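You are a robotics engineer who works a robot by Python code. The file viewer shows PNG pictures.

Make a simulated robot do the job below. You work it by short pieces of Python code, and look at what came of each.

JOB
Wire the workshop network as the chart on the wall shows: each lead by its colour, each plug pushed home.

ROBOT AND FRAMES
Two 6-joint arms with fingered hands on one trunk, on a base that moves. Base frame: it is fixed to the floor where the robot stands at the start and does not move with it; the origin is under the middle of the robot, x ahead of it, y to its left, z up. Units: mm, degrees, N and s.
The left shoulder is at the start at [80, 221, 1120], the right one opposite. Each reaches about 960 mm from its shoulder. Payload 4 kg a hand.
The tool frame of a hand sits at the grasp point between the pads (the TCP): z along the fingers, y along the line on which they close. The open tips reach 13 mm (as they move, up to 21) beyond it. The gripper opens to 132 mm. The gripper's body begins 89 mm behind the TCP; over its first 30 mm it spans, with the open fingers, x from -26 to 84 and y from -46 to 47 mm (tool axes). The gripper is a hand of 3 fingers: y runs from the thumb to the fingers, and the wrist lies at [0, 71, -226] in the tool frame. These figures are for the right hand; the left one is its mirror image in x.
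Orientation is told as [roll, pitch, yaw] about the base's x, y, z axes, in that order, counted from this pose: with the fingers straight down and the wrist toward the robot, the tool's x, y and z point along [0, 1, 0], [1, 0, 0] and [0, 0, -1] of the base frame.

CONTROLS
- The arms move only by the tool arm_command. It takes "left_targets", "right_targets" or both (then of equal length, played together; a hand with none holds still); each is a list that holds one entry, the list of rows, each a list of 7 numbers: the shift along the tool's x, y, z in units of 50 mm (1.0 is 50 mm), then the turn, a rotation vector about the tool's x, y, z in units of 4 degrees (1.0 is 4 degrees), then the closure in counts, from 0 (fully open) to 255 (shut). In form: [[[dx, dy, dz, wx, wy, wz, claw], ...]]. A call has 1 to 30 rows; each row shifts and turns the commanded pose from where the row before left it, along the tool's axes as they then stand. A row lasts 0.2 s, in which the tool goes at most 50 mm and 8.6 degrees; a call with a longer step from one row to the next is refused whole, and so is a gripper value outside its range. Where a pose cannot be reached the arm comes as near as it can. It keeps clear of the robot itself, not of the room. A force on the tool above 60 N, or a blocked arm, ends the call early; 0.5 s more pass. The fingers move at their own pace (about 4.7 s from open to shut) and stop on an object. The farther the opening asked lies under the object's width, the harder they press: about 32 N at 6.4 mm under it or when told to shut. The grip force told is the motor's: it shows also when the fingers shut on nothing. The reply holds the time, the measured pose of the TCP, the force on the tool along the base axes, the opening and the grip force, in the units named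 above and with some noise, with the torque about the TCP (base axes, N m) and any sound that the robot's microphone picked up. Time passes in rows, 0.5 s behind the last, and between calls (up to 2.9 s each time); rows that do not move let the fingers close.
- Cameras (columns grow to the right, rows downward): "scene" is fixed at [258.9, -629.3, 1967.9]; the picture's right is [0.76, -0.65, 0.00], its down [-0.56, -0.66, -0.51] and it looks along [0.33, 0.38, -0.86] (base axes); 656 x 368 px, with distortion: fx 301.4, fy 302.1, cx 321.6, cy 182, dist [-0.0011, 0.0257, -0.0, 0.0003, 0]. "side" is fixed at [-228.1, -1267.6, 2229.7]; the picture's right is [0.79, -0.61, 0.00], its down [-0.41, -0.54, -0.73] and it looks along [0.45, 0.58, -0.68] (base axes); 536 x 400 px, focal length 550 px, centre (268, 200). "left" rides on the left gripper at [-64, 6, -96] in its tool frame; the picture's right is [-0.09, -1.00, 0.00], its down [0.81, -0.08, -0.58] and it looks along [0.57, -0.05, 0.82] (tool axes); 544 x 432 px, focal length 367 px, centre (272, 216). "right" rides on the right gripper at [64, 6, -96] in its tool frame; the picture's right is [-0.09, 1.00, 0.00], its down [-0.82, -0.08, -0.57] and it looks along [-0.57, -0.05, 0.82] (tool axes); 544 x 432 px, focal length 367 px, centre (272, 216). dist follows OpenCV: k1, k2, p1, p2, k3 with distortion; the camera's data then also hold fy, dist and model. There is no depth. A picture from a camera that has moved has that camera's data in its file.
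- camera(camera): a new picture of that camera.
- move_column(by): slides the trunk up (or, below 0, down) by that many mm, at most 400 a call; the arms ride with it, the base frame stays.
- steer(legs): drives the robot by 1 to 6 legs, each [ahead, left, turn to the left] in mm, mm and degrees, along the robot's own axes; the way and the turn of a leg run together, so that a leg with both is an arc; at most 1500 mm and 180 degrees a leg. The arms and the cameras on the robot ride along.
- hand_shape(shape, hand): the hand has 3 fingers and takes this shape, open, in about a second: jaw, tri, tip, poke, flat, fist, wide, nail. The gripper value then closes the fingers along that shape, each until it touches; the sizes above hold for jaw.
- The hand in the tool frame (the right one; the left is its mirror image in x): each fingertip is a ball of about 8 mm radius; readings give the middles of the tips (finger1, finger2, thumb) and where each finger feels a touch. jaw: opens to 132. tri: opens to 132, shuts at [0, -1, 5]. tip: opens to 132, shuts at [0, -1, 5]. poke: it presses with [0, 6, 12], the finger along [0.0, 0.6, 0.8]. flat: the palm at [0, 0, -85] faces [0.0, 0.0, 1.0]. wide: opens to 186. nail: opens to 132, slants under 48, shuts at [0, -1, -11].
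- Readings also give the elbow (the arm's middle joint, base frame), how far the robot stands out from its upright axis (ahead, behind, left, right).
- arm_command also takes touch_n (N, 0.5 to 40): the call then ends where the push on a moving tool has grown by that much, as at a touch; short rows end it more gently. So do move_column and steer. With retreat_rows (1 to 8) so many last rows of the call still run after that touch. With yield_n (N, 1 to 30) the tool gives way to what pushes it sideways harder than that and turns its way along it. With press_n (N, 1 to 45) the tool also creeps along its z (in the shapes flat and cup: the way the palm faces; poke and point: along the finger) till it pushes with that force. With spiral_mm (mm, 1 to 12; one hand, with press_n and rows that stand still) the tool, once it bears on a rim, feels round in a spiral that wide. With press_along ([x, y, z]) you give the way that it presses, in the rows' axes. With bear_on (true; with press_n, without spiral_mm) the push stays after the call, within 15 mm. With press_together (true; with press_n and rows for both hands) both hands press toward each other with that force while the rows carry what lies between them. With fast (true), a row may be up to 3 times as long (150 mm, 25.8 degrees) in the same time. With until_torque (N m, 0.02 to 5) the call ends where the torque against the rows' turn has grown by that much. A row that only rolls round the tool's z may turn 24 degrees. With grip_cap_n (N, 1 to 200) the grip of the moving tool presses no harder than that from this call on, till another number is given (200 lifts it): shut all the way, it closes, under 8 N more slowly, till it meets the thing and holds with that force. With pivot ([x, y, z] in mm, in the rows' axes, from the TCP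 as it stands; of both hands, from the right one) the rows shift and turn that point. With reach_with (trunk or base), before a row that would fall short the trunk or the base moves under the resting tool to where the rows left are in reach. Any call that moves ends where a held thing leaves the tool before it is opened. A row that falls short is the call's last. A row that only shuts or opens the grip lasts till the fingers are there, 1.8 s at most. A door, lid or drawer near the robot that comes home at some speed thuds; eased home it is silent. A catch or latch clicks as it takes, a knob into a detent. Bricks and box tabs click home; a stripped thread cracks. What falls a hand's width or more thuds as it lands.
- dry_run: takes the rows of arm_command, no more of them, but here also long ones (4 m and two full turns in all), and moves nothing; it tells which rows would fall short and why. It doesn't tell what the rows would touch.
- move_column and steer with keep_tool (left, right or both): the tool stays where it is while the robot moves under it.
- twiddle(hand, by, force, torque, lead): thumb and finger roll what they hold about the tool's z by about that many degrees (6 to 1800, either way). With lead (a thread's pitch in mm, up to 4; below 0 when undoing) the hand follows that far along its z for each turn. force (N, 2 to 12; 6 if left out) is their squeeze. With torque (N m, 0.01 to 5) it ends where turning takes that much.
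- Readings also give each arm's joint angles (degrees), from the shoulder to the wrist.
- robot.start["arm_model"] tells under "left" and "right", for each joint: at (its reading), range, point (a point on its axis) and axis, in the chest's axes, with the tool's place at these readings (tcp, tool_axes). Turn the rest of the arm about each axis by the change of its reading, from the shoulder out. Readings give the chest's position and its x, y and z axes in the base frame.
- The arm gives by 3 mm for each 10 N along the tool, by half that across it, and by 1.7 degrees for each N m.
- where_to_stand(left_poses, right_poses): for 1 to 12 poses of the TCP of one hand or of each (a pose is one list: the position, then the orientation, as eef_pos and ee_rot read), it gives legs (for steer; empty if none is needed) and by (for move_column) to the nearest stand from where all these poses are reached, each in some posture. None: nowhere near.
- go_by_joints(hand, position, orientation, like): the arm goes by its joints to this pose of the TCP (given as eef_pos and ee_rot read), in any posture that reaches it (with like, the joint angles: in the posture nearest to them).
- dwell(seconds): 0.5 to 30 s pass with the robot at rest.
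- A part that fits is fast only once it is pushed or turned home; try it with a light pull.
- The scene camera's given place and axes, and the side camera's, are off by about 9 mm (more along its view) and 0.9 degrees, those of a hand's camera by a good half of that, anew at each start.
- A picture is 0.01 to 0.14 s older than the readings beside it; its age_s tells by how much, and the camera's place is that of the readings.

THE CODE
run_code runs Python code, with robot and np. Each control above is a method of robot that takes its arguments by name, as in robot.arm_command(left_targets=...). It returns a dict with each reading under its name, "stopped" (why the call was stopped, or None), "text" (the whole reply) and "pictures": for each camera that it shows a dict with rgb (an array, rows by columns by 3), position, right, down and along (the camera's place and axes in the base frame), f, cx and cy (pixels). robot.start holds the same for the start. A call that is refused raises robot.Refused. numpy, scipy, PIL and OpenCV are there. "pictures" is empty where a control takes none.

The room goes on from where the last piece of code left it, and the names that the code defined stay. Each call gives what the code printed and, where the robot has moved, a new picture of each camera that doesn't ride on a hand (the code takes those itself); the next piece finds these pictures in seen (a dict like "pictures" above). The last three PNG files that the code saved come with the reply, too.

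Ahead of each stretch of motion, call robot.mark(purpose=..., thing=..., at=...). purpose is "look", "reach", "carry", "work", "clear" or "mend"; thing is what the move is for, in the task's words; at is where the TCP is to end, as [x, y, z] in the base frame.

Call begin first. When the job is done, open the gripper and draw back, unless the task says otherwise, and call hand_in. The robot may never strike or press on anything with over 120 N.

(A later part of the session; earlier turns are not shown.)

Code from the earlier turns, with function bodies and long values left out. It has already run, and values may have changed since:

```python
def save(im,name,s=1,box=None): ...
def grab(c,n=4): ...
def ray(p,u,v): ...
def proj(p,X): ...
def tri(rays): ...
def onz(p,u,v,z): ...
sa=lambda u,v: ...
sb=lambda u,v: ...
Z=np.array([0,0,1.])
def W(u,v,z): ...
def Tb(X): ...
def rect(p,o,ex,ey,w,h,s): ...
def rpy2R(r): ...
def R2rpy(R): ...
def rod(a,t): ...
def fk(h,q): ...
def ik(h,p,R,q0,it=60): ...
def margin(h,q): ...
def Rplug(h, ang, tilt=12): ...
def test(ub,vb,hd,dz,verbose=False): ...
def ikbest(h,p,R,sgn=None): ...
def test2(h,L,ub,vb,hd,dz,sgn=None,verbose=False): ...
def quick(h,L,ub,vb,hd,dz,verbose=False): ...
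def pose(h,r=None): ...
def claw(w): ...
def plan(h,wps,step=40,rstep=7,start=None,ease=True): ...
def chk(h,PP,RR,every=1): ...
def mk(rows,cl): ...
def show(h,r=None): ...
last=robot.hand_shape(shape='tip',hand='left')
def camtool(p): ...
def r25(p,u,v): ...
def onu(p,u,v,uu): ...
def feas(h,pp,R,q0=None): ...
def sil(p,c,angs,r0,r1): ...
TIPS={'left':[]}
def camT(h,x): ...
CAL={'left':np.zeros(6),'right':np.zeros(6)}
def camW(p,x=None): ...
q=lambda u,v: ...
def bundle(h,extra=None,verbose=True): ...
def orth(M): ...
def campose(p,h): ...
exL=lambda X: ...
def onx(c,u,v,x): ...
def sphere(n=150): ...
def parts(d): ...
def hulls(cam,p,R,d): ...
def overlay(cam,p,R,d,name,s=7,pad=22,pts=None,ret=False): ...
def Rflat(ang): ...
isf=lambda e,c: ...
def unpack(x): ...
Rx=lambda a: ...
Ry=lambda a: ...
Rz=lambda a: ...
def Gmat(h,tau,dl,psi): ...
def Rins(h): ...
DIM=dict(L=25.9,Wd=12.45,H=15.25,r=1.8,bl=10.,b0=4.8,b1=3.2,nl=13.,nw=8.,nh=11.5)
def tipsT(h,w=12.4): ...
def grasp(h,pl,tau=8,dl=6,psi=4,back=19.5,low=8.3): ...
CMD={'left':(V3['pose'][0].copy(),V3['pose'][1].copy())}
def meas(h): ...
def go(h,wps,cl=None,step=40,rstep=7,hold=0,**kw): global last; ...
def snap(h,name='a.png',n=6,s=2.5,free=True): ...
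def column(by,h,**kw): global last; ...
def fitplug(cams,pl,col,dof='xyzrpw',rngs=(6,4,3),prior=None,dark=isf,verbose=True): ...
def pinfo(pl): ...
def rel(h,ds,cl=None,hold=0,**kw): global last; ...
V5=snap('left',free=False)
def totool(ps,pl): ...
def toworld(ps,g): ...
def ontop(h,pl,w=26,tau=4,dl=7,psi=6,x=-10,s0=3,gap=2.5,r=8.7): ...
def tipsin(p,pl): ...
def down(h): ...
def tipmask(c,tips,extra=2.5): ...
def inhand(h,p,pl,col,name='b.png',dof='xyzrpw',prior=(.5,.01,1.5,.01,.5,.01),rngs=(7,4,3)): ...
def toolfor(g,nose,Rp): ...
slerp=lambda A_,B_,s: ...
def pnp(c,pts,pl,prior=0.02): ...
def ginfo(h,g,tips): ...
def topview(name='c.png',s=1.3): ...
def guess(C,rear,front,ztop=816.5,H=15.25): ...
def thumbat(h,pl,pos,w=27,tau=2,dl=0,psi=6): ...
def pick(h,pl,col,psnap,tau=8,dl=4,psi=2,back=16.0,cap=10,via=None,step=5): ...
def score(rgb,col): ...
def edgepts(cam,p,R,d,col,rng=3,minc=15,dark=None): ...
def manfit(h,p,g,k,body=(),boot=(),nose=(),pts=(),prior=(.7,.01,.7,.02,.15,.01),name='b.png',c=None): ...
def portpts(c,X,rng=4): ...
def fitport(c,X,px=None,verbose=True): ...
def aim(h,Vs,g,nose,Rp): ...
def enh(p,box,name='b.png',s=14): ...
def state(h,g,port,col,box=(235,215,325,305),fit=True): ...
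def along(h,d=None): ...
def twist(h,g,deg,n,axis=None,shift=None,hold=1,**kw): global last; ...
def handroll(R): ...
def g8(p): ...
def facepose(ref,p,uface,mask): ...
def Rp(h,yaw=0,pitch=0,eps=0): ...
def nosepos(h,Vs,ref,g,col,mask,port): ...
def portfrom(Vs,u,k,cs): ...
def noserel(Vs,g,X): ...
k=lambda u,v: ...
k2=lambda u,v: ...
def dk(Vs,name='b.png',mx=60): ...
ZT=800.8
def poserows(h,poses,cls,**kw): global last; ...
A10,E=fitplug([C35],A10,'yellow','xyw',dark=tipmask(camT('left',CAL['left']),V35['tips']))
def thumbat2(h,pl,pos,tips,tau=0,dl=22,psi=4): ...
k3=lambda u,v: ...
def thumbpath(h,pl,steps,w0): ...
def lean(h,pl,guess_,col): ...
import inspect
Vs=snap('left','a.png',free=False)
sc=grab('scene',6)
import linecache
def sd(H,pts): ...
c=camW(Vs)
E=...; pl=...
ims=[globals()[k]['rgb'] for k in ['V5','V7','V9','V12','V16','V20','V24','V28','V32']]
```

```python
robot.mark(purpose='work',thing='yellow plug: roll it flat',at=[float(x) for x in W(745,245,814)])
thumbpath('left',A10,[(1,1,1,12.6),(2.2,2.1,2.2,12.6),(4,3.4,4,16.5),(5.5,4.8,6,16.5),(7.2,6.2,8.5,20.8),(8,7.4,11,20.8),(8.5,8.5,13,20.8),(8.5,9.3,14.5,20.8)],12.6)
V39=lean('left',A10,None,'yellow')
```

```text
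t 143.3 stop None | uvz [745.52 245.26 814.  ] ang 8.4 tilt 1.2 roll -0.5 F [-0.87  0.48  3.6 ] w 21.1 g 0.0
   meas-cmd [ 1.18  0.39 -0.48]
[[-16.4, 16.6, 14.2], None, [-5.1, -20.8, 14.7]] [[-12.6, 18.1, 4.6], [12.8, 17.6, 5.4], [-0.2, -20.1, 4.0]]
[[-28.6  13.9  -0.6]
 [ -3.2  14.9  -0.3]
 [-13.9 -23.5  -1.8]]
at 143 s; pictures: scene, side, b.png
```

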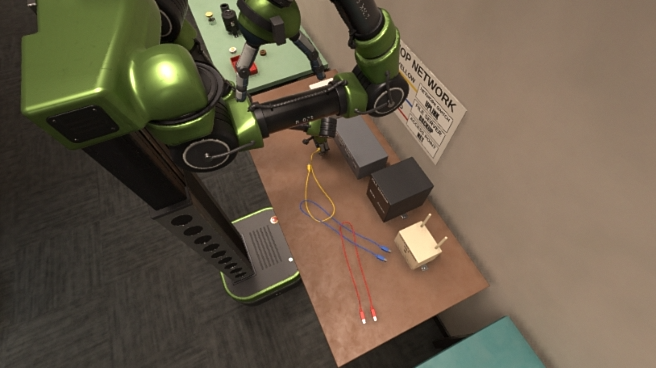

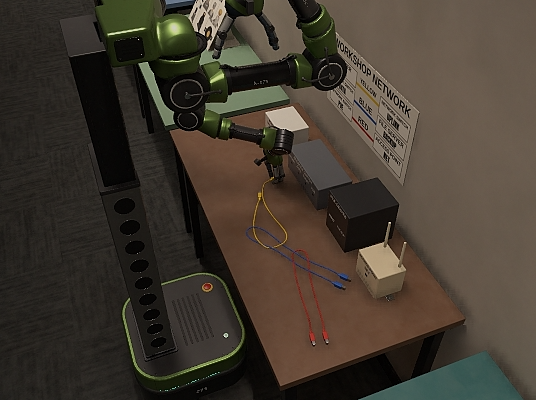

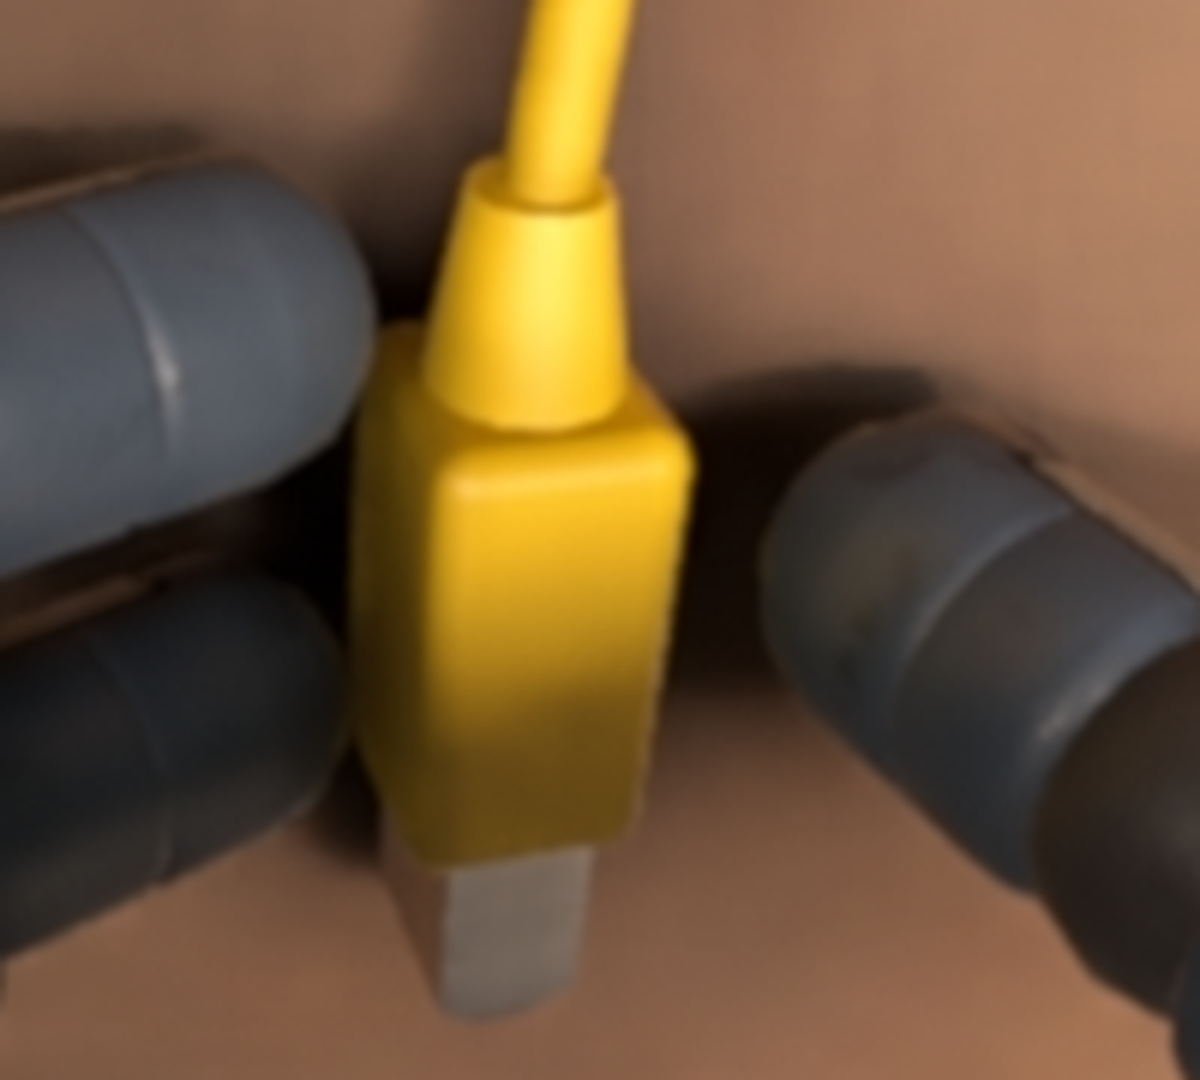

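```python
V40=snap('left','b.png',free=False);c=camW(V40)
for th in (15,):
    R=A10[1]@Rx(-th);piv=A10[0]+A10[1]@np.array([0,-5.4,7.6]);p=piv-R@np.array([0,-6.2,7.6])
    pl,E=fitplug([c],(p,R),'yellow','xyrw',dark=tipmask(camT('left',CAL['left']),V40['tips']));pinfo(pl)
    pl,E=fitplug([c],pl,'yellow','xyzrpw',rngs=(3,2),dark=tipmask(camT('left',CAL['left']),V40['tips']));pinfo(pl)
    print('tips in plug',tipsin(V40,pl).tolist(),'pivot',(pl[0]+pl[1]@[-13,-6.2,7.6]-A10[0])@A10[1])
overlay(c,*pl,DIM,'a.png',pts=E[0])
print(abs(V40['rgb']-V39['rgb']).max())
print(robot.camera(camera='left')['text'])
```

```text
fit xyrw [-0.08  0.22 -7.25  4.33] res 0.47 [120]
plug front [761.42 246.22 810.12] ang 7.7 pitch 1.4 roll 22.2
fit xyzrpw [-1.94  1.1  -2.7   1.67 -7.1  -3.44] res 0.21 [102]
plug front [759.33 246.07 811.21] ang 8.4 pitch -6.5 roll 20.5
tips in plug [[-25.0, 13.2, 10.4], [0.2, 13.6, 7.7], [-12.9, -21.7, -5.5]] pivot [-15.94  -4.51   4.95]
crop 215 113 7
6.833333333333343
taken
at 143 s; pictures: b.png, a.png
```

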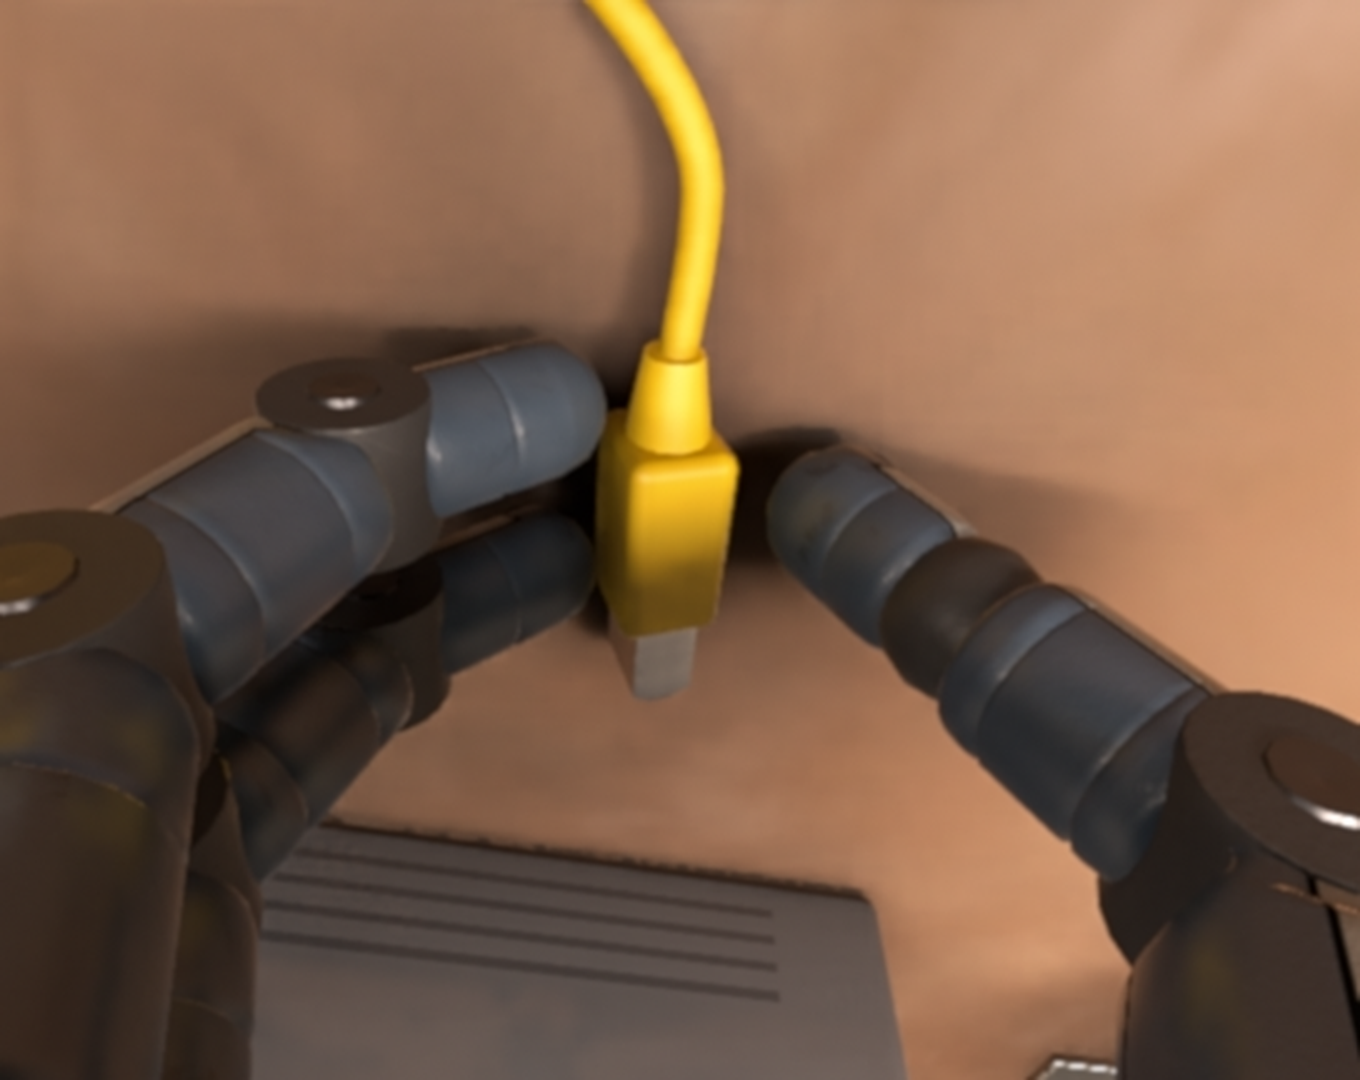

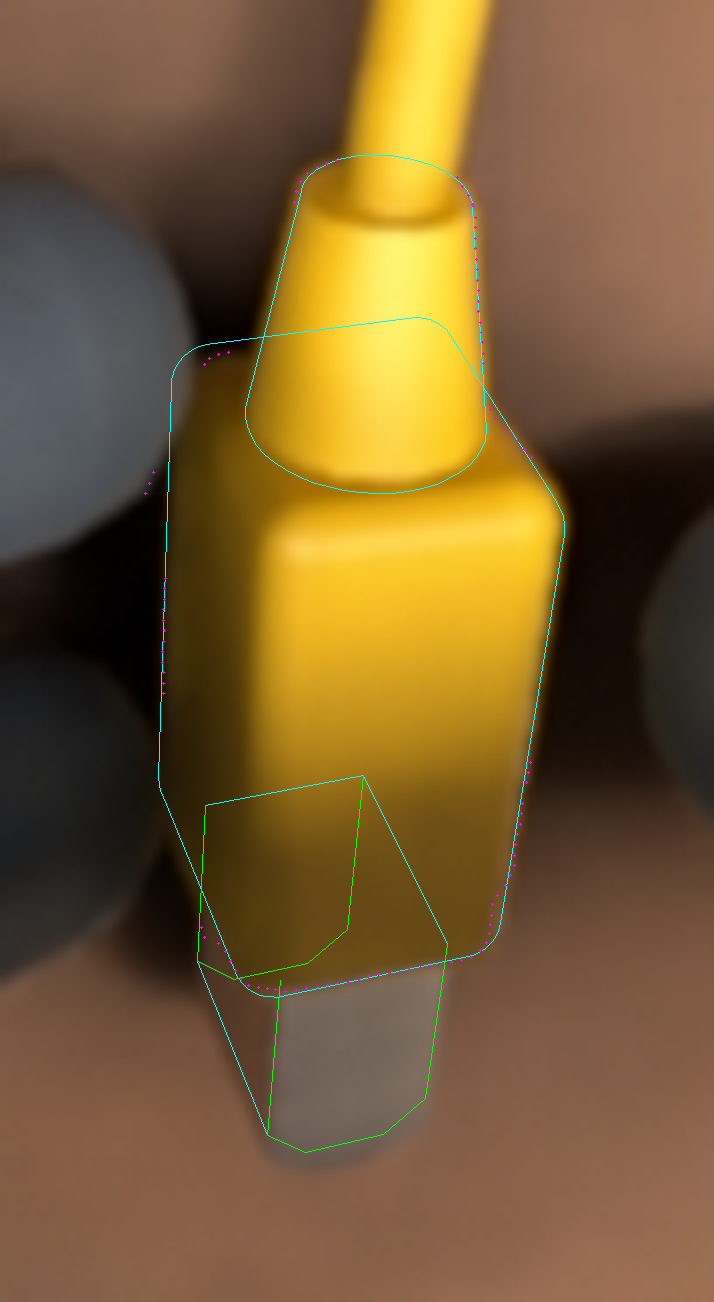

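```python
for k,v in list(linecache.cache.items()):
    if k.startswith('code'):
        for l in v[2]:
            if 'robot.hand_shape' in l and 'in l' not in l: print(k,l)
Rr2=grab('right',6);save(Rr2['rgb'],'a.png',2.5)
save(V5['rgb'],'b.png',2.5);print(V5['tips'])
ims=[globals()[k]['rgb'] for k in ['V1','V2','V3','V4']]
print([globals()[k].get('tips') for k in ['V1','V2','V3','V4']])
save(np.vstack([np.hstack(ims[i:i+2]) for i in (0,2)]),'c.png',1.3)
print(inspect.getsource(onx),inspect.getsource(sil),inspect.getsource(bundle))
print(TIPS['left'][:1] if isinstance(TIPS['left'],list) else TIPS)
```

```text
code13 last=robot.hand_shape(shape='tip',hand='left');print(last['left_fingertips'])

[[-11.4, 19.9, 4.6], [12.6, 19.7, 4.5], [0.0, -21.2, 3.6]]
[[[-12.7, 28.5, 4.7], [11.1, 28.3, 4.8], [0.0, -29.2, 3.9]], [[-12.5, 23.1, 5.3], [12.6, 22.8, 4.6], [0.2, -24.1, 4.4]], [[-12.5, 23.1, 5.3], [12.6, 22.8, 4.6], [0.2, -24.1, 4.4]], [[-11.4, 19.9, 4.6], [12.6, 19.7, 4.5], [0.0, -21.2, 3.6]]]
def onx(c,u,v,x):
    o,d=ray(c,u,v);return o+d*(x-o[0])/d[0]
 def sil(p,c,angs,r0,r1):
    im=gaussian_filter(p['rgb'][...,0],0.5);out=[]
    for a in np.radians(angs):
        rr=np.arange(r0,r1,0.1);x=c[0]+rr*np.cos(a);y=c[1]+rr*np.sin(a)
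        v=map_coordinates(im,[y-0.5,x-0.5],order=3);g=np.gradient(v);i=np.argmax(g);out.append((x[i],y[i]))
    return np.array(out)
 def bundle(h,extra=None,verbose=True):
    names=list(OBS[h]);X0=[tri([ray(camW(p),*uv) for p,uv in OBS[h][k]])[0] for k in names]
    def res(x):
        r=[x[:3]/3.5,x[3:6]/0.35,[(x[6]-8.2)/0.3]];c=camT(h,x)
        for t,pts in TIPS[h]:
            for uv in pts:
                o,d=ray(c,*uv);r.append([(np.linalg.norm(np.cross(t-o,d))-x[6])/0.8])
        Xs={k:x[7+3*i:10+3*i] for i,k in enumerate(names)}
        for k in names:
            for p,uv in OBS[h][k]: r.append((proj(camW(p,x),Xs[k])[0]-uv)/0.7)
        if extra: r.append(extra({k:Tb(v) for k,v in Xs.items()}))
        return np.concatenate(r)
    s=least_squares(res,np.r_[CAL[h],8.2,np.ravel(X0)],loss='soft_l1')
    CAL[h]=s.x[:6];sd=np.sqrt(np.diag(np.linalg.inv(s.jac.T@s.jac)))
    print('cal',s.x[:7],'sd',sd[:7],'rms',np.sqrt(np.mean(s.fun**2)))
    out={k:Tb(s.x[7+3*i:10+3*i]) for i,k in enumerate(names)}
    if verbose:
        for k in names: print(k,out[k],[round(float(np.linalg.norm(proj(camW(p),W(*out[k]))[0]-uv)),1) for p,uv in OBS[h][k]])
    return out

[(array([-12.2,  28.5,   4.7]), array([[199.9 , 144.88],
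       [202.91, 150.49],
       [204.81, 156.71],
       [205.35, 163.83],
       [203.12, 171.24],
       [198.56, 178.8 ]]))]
at 143 s; pictures: a.png, b.png, c.png
```

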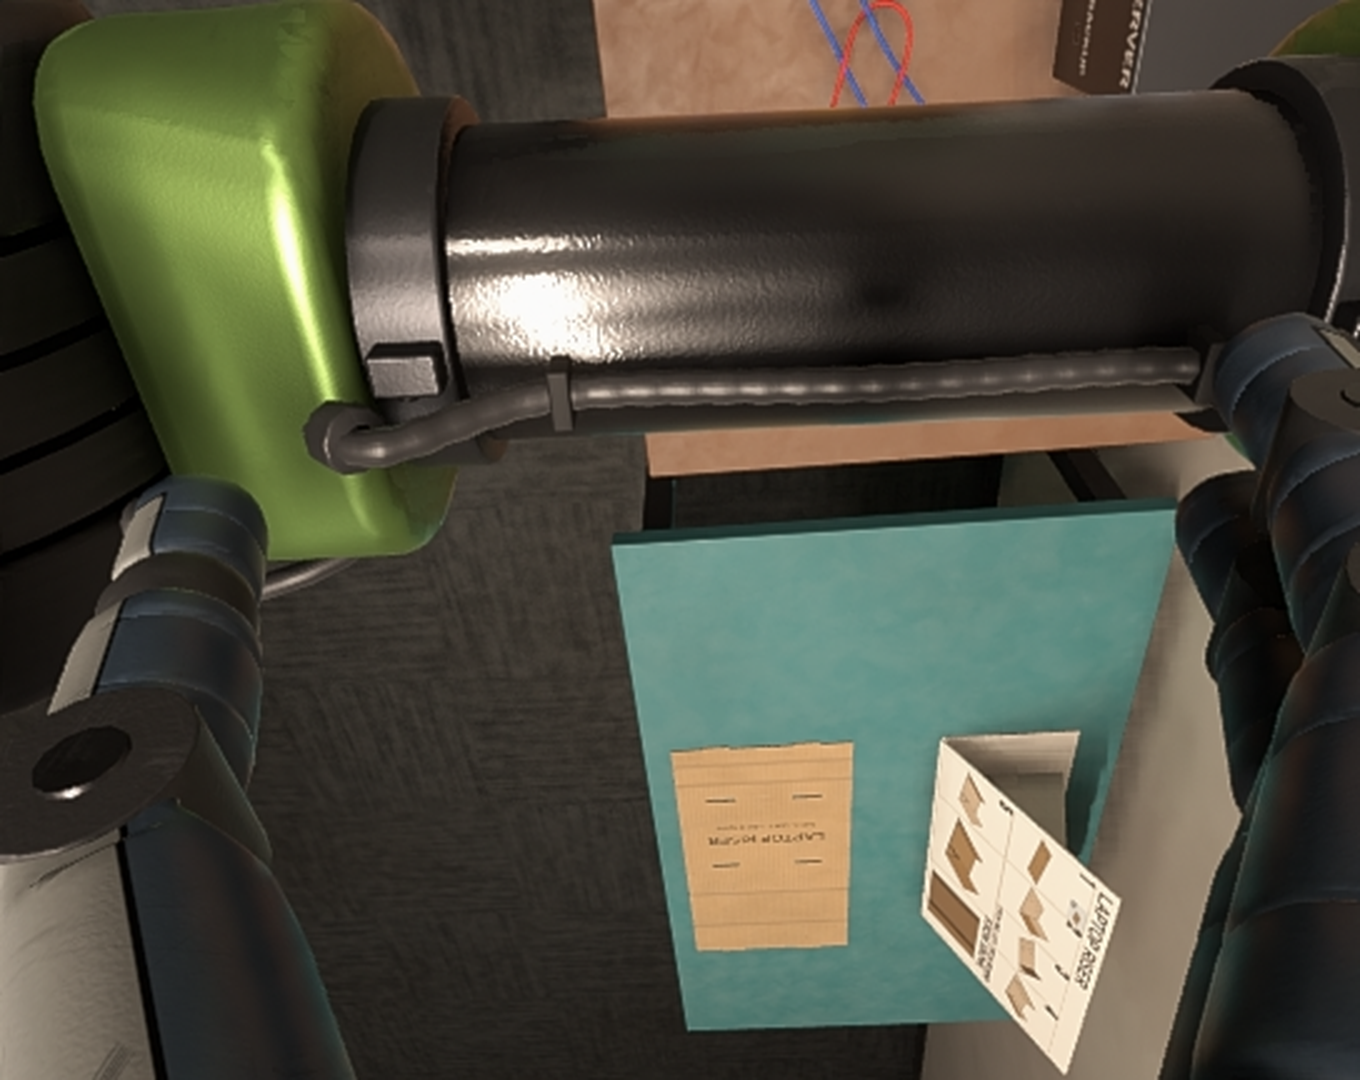

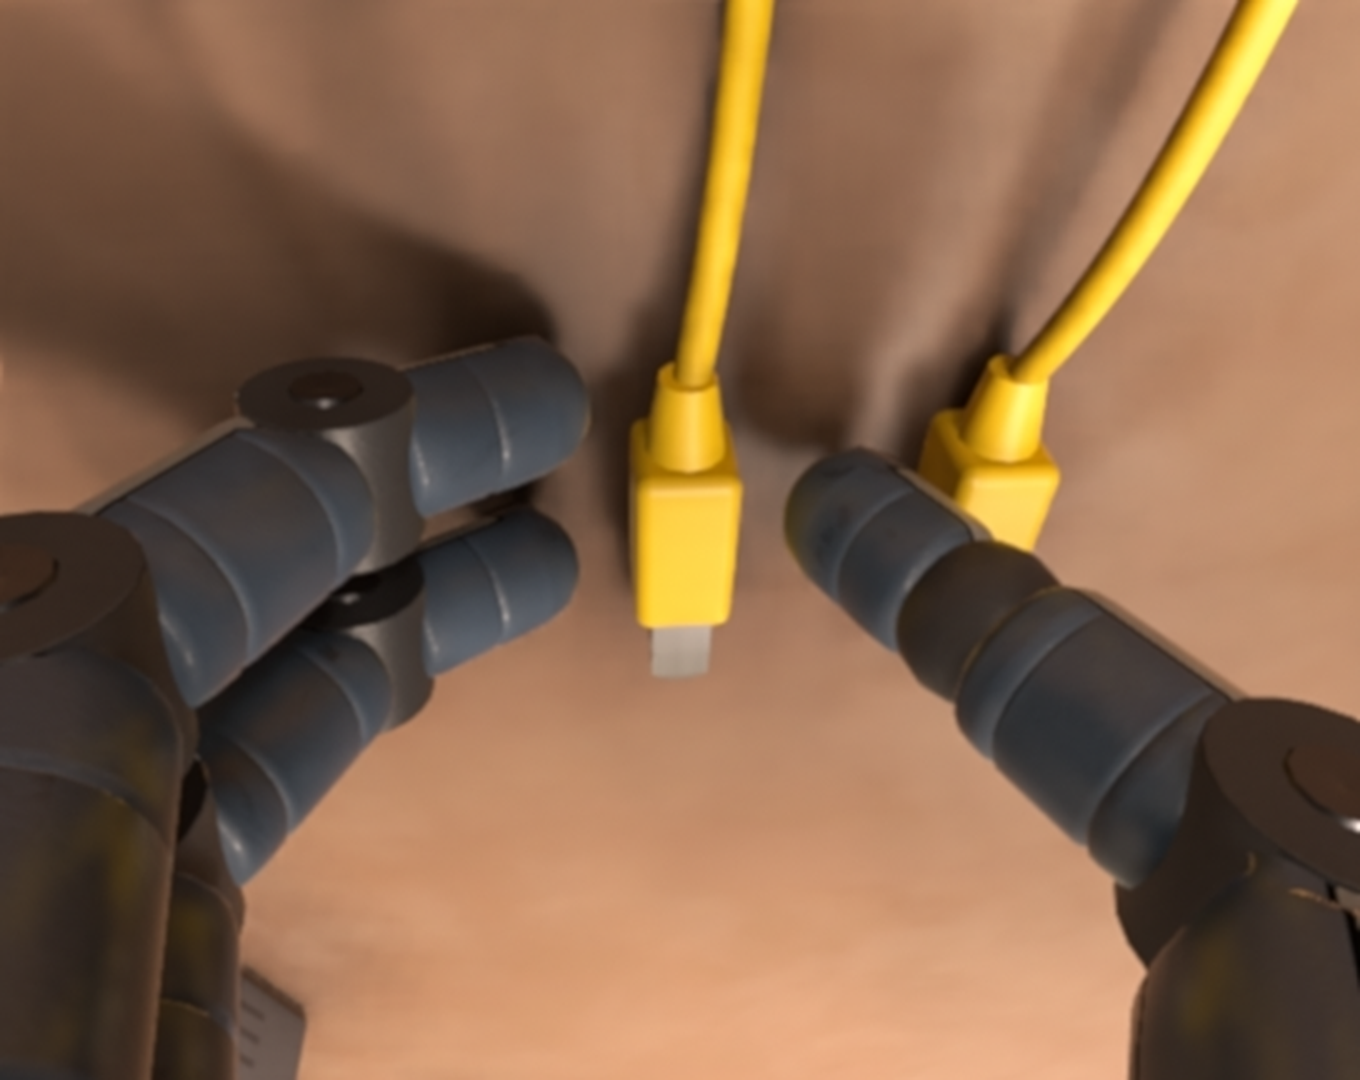

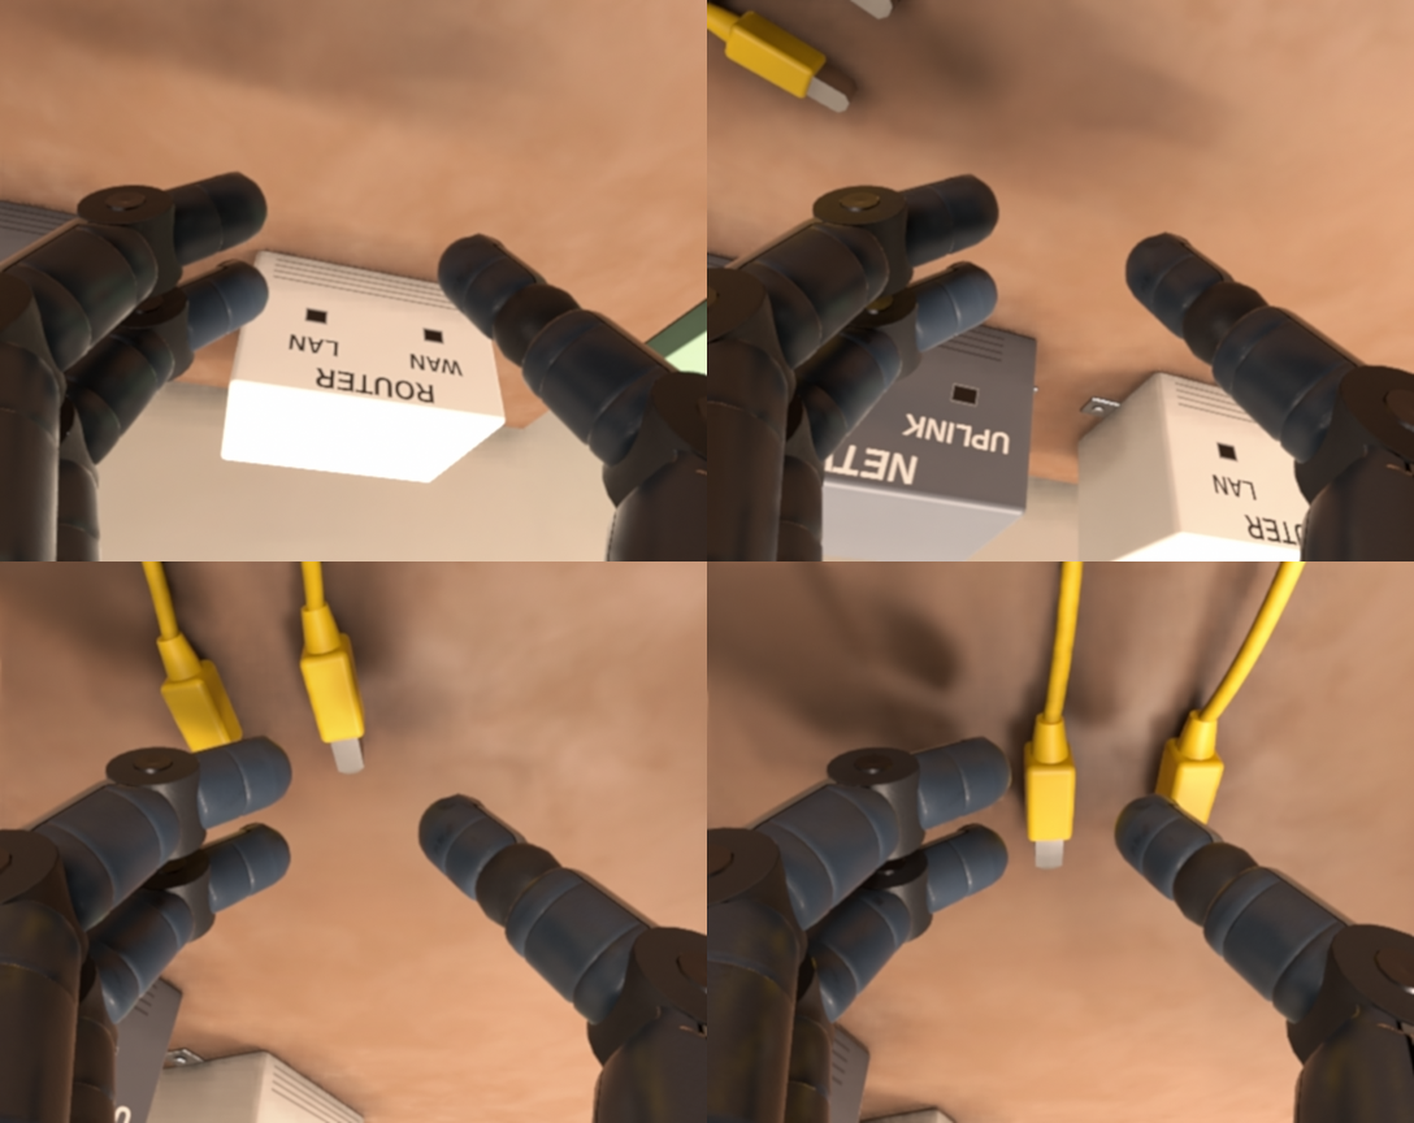

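```python
cl=camT('left',CAL['left']);cr=camT('right',CAL['right'])
for xx in (10,12):
    k1=onx(cr,82/2.5,762/2.5,xx);k2_=onx(cl,1337/2.5,762/2.5,-xx);k3_=onx(cl,1282/2.5,745/2.5,-xx)
    for k,t in ((k1,(-74.6,4.2)),(k2_,(-21,4.2)),(k3_,(-15.2,4.2))):
        d=np.array(t)-k[1:];print(xx,k,'len',np.linalg.norm(d).round(1),'ang',np.degrees(np.arctan2(d[0],d[1])).round(1))
print('ball',onx(cr,180/2.5,610/2.5,0),onx(cl,978/2.5,622/2.5,0))
print('finger',onx(cl,325/2.5,392/2.5,-21.5),onx(cl,0/2.5,580/2.5,-23.5),onx(cr,1370/2.5,398/2.5,21.5))
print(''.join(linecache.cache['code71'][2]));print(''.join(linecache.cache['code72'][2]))
```

```text
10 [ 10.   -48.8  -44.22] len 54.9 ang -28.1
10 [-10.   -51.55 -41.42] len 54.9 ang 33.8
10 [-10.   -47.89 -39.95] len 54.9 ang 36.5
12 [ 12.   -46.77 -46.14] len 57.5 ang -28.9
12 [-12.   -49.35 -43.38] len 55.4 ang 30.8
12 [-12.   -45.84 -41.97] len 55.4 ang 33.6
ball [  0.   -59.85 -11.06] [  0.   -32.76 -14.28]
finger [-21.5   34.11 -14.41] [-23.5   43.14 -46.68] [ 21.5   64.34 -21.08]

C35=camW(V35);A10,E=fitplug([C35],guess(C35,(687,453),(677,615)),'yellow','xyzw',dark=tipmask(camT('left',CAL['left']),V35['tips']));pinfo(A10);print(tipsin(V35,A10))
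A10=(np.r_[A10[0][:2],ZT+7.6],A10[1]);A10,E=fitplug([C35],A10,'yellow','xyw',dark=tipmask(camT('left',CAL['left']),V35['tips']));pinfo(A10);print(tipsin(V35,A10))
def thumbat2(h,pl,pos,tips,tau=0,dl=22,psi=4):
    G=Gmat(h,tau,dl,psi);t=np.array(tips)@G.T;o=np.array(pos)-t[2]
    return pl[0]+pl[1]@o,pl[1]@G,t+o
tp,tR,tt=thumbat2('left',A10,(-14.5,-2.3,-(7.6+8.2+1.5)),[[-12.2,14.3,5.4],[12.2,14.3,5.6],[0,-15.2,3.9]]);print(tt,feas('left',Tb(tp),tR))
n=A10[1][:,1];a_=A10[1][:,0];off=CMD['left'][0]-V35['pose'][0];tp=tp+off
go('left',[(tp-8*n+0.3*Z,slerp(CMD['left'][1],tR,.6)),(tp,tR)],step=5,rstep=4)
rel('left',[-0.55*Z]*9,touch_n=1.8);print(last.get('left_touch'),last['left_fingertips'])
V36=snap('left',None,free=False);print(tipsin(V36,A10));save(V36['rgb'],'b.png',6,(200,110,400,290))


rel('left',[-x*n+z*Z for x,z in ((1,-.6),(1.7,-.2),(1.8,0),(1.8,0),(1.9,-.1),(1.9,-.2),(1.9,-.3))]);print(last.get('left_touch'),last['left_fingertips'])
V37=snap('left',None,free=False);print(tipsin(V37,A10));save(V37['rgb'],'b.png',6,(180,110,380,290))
at 143 s; pictures: none, as the robot has not moved
```

```python
def hover(h,pl,w=76,dl=5,s0=2.0,up=4.0,x=-14.5,tau=2,psi=0):
    return thumbat2(h,pl,(x,(-6.2+s0)*(1 if h=='left' else -1),-(7.6+8+up)),tipsT(h,w),tau=tau,dl=dl,psi=psi)
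A11=(A10[0]+1.3*A10[1][:,1],Rflat(9))
tp,tR,tt=hover('left',A11);print(tt,feas('left',Tb(tp),tR))
robot.mark(purpose='mend',thing='yellow plug: thumb on top to roll it flat',at=[float(x) for x in tp])
p0,R0_=CMD['left'];n=A11[1][:,1]
go('left',[(p0+10*Z+1*n,R0_),(p0+19*Z+14*n,slerp(R0_,tR,.4)),(tp,tR)],cl=claw(76),step=7,rstep=4)
def upright(h,Vs,pl,col,name='a.png'):
    c=camW(Vs);dm=tipmask(camT(h,CAL[h]),Vs['tips'])
    p1,E=fitplug([c],pl,col,'xyzw',dark=dm);pinfo(p1);print(tipsin(Vs,p1).tolist())
    p2,E=fitplug([c],(np.r_[p1[0][:2],ZT+7.6],p1[1]),col,'xyw',dark=dm);pinfo(p2);print(tipsin(Vs,p2).tolist())
    overlay(c,*p2,DIM,name,pts=E[0]);return p1,p2
V41=snap('left','b.png');A12_,A12=upright('left',V41,A11,'yellow')
```

```text
[[-26.39  88.19 -10.39]
 [ -2.    88.19 -11.25]
 [-14.5   -4.2  -19.6 ]] (array([ -30.,   17.,    0.,   57.,  -35., -102.,  -49.]), np.float64(0.0))
t 145.6 stop None | uvz [755.11 200.88 827.5 ] ang 9.1 tilt 2.1 roll -5.1 F [-0.44  0.08  0.3 ] w 76.1 g 0.1
   meas-cmd [ 1.17  1.25 -1.44] [ 0.16 -0.1   0.09]
fit xyzw [-0.99  0.29 -2.36  2.65] res 0.34 [96]
plug front [760.99 243.7  810.76] ang 6.3 pitch 0.0 roll 0.0
[[-20.2, 87.6, -6.7], [3.3, 86.2, -7.9], [-13.3, -5.9, -16.5]]
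fit xyw [ 1.   -1.14  0.24] res 0.56 [94]
plug front [761.87 244.89 808.4 ] ang 6.1 pitch 0.0 roll 0.0
[[-20.8, 88.8, -9.1], [2.6, 87.2, -10.3], [-14.3, -4.8, -18.9]]
crop 332 97 7
at 146 s; pictures: scene, side, b.png, a.png
```

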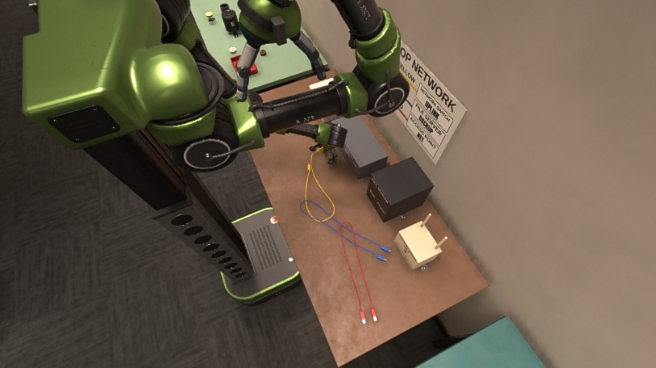

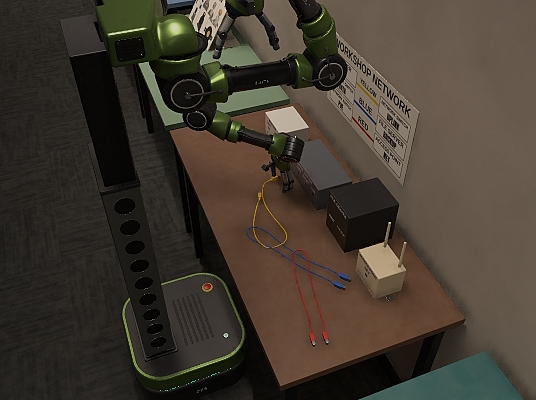

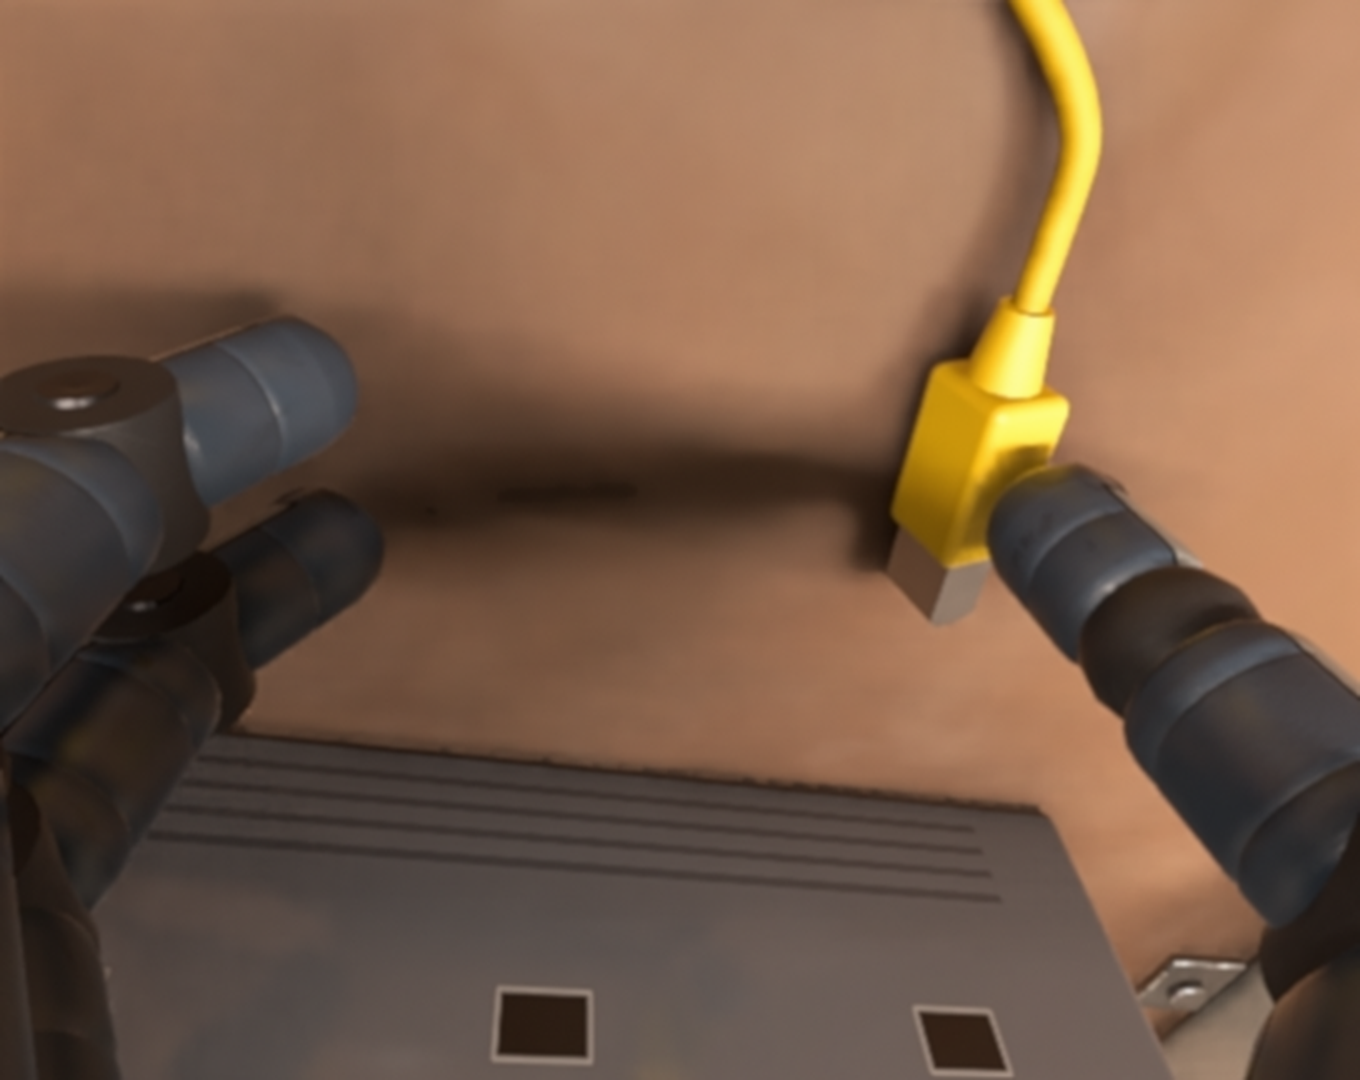

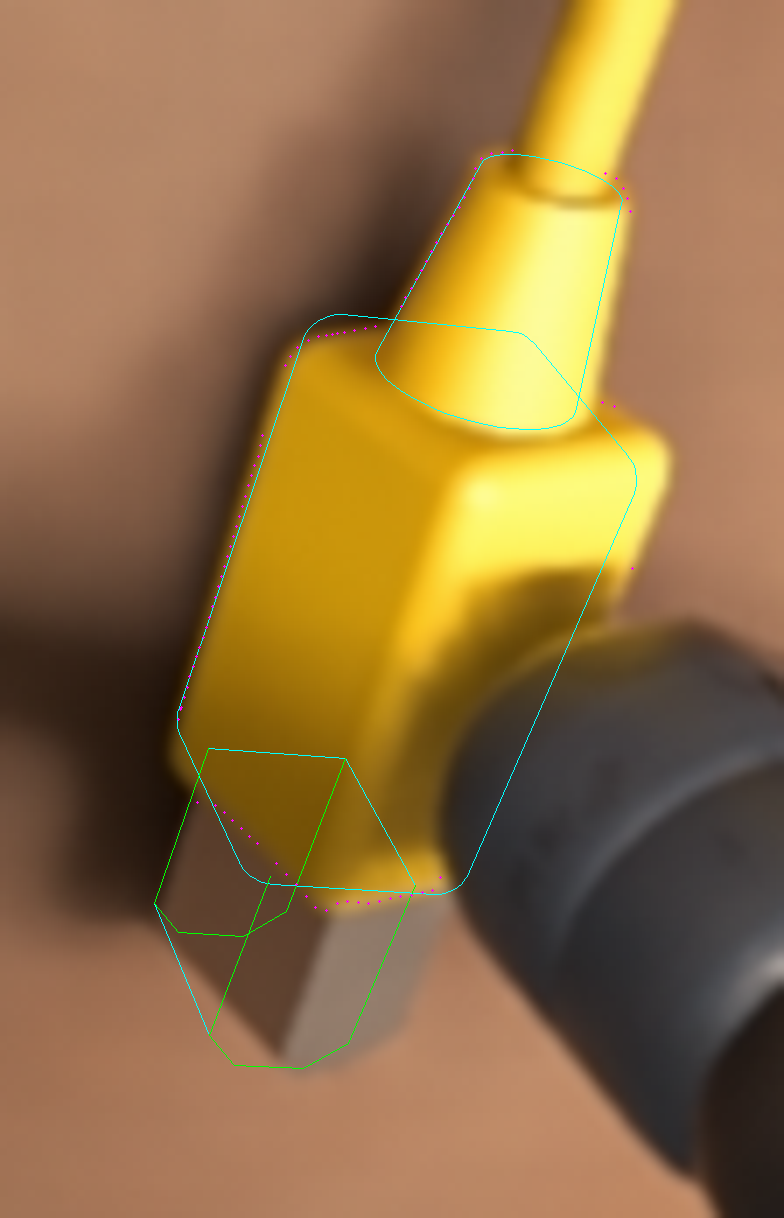

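```python
C41=camW(V41);kk=lambda u,v:(332+u/7,97+v/7)
B_=pnp(C41,[((-25.3,5.6,-7),kk(470,478)),((-25.3,-5.6,-7),kk(665,440)),((-.6,5.6,-7),kk(335,908)),((-25.3,5.6,7),kk(295,347)),((-.6,5.6,7),kk(172,765)),((11,4,-5.75),kk(283,1055)),((11,-4,-5.75),kk(405,1025)),((11,4,5.75),kk(160,925),.5)],(A12[0],A12[1]@Rx(-15)));pinfo(B_)
dm=tipmask(camT('left',CAL['left']),V41['tips'])
B_,E=fitplug([C41],B_,'yellow','xyzrpw',rngs=(3,2),dark=dm);pinfo(B_);overlay(C41,*B_,DIM,'a.png',pts=E[0]);print(tipsin(V41,B_))
C40=camW(V40)
dm2=tipmask(camT('left',CAL['left']),V40['tips'])
B2,E=fitplug([C41,C40],B_,'yellow','xyzrpw',rngs=(4,3,2),dark=lambda e,c:dm(e,c) if e[0]>330 else dm2(e,c));pinfo(B2);overlay(C40,*B2,DIM,'b.png',pts=E[1]);print(tipsin(V41,B2))
for px in ((544,1026),(963,1041)): print(onu(C41,px[0]/2.5,px[1]/2.5,830.6))
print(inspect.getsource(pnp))
```

```text
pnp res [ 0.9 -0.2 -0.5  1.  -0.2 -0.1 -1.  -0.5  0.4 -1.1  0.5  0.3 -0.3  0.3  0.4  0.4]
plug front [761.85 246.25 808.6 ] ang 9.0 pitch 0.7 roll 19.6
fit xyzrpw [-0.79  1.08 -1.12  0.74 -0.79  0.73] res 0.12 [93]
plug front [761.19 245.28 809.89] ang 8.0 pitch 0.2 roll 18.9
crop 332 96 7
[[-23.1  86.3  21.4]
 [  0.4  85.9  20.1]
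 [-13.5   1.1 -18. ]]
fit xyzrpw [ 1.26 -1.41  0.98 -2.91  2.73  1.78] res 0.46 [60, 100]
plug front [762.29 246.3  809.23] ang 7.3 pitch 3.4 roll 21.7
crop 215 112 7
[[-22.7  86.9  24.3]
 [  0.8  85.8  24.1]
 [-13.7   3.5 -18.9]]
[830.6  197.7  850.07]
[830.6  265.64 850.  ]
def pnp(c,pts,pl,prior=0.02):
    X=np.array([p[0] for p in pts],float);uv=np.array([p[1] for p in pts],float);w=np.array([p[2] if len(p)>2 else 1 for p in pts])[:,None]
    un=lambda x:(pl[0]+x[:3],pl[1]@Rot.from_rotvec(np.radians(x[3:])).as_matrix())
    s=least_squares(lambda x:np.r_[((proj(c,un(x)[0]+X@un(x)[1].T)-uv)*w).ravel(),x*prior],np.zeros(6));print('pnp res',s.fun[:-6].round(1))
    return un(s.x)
at 146 s; pictures: a.png, b.png
```

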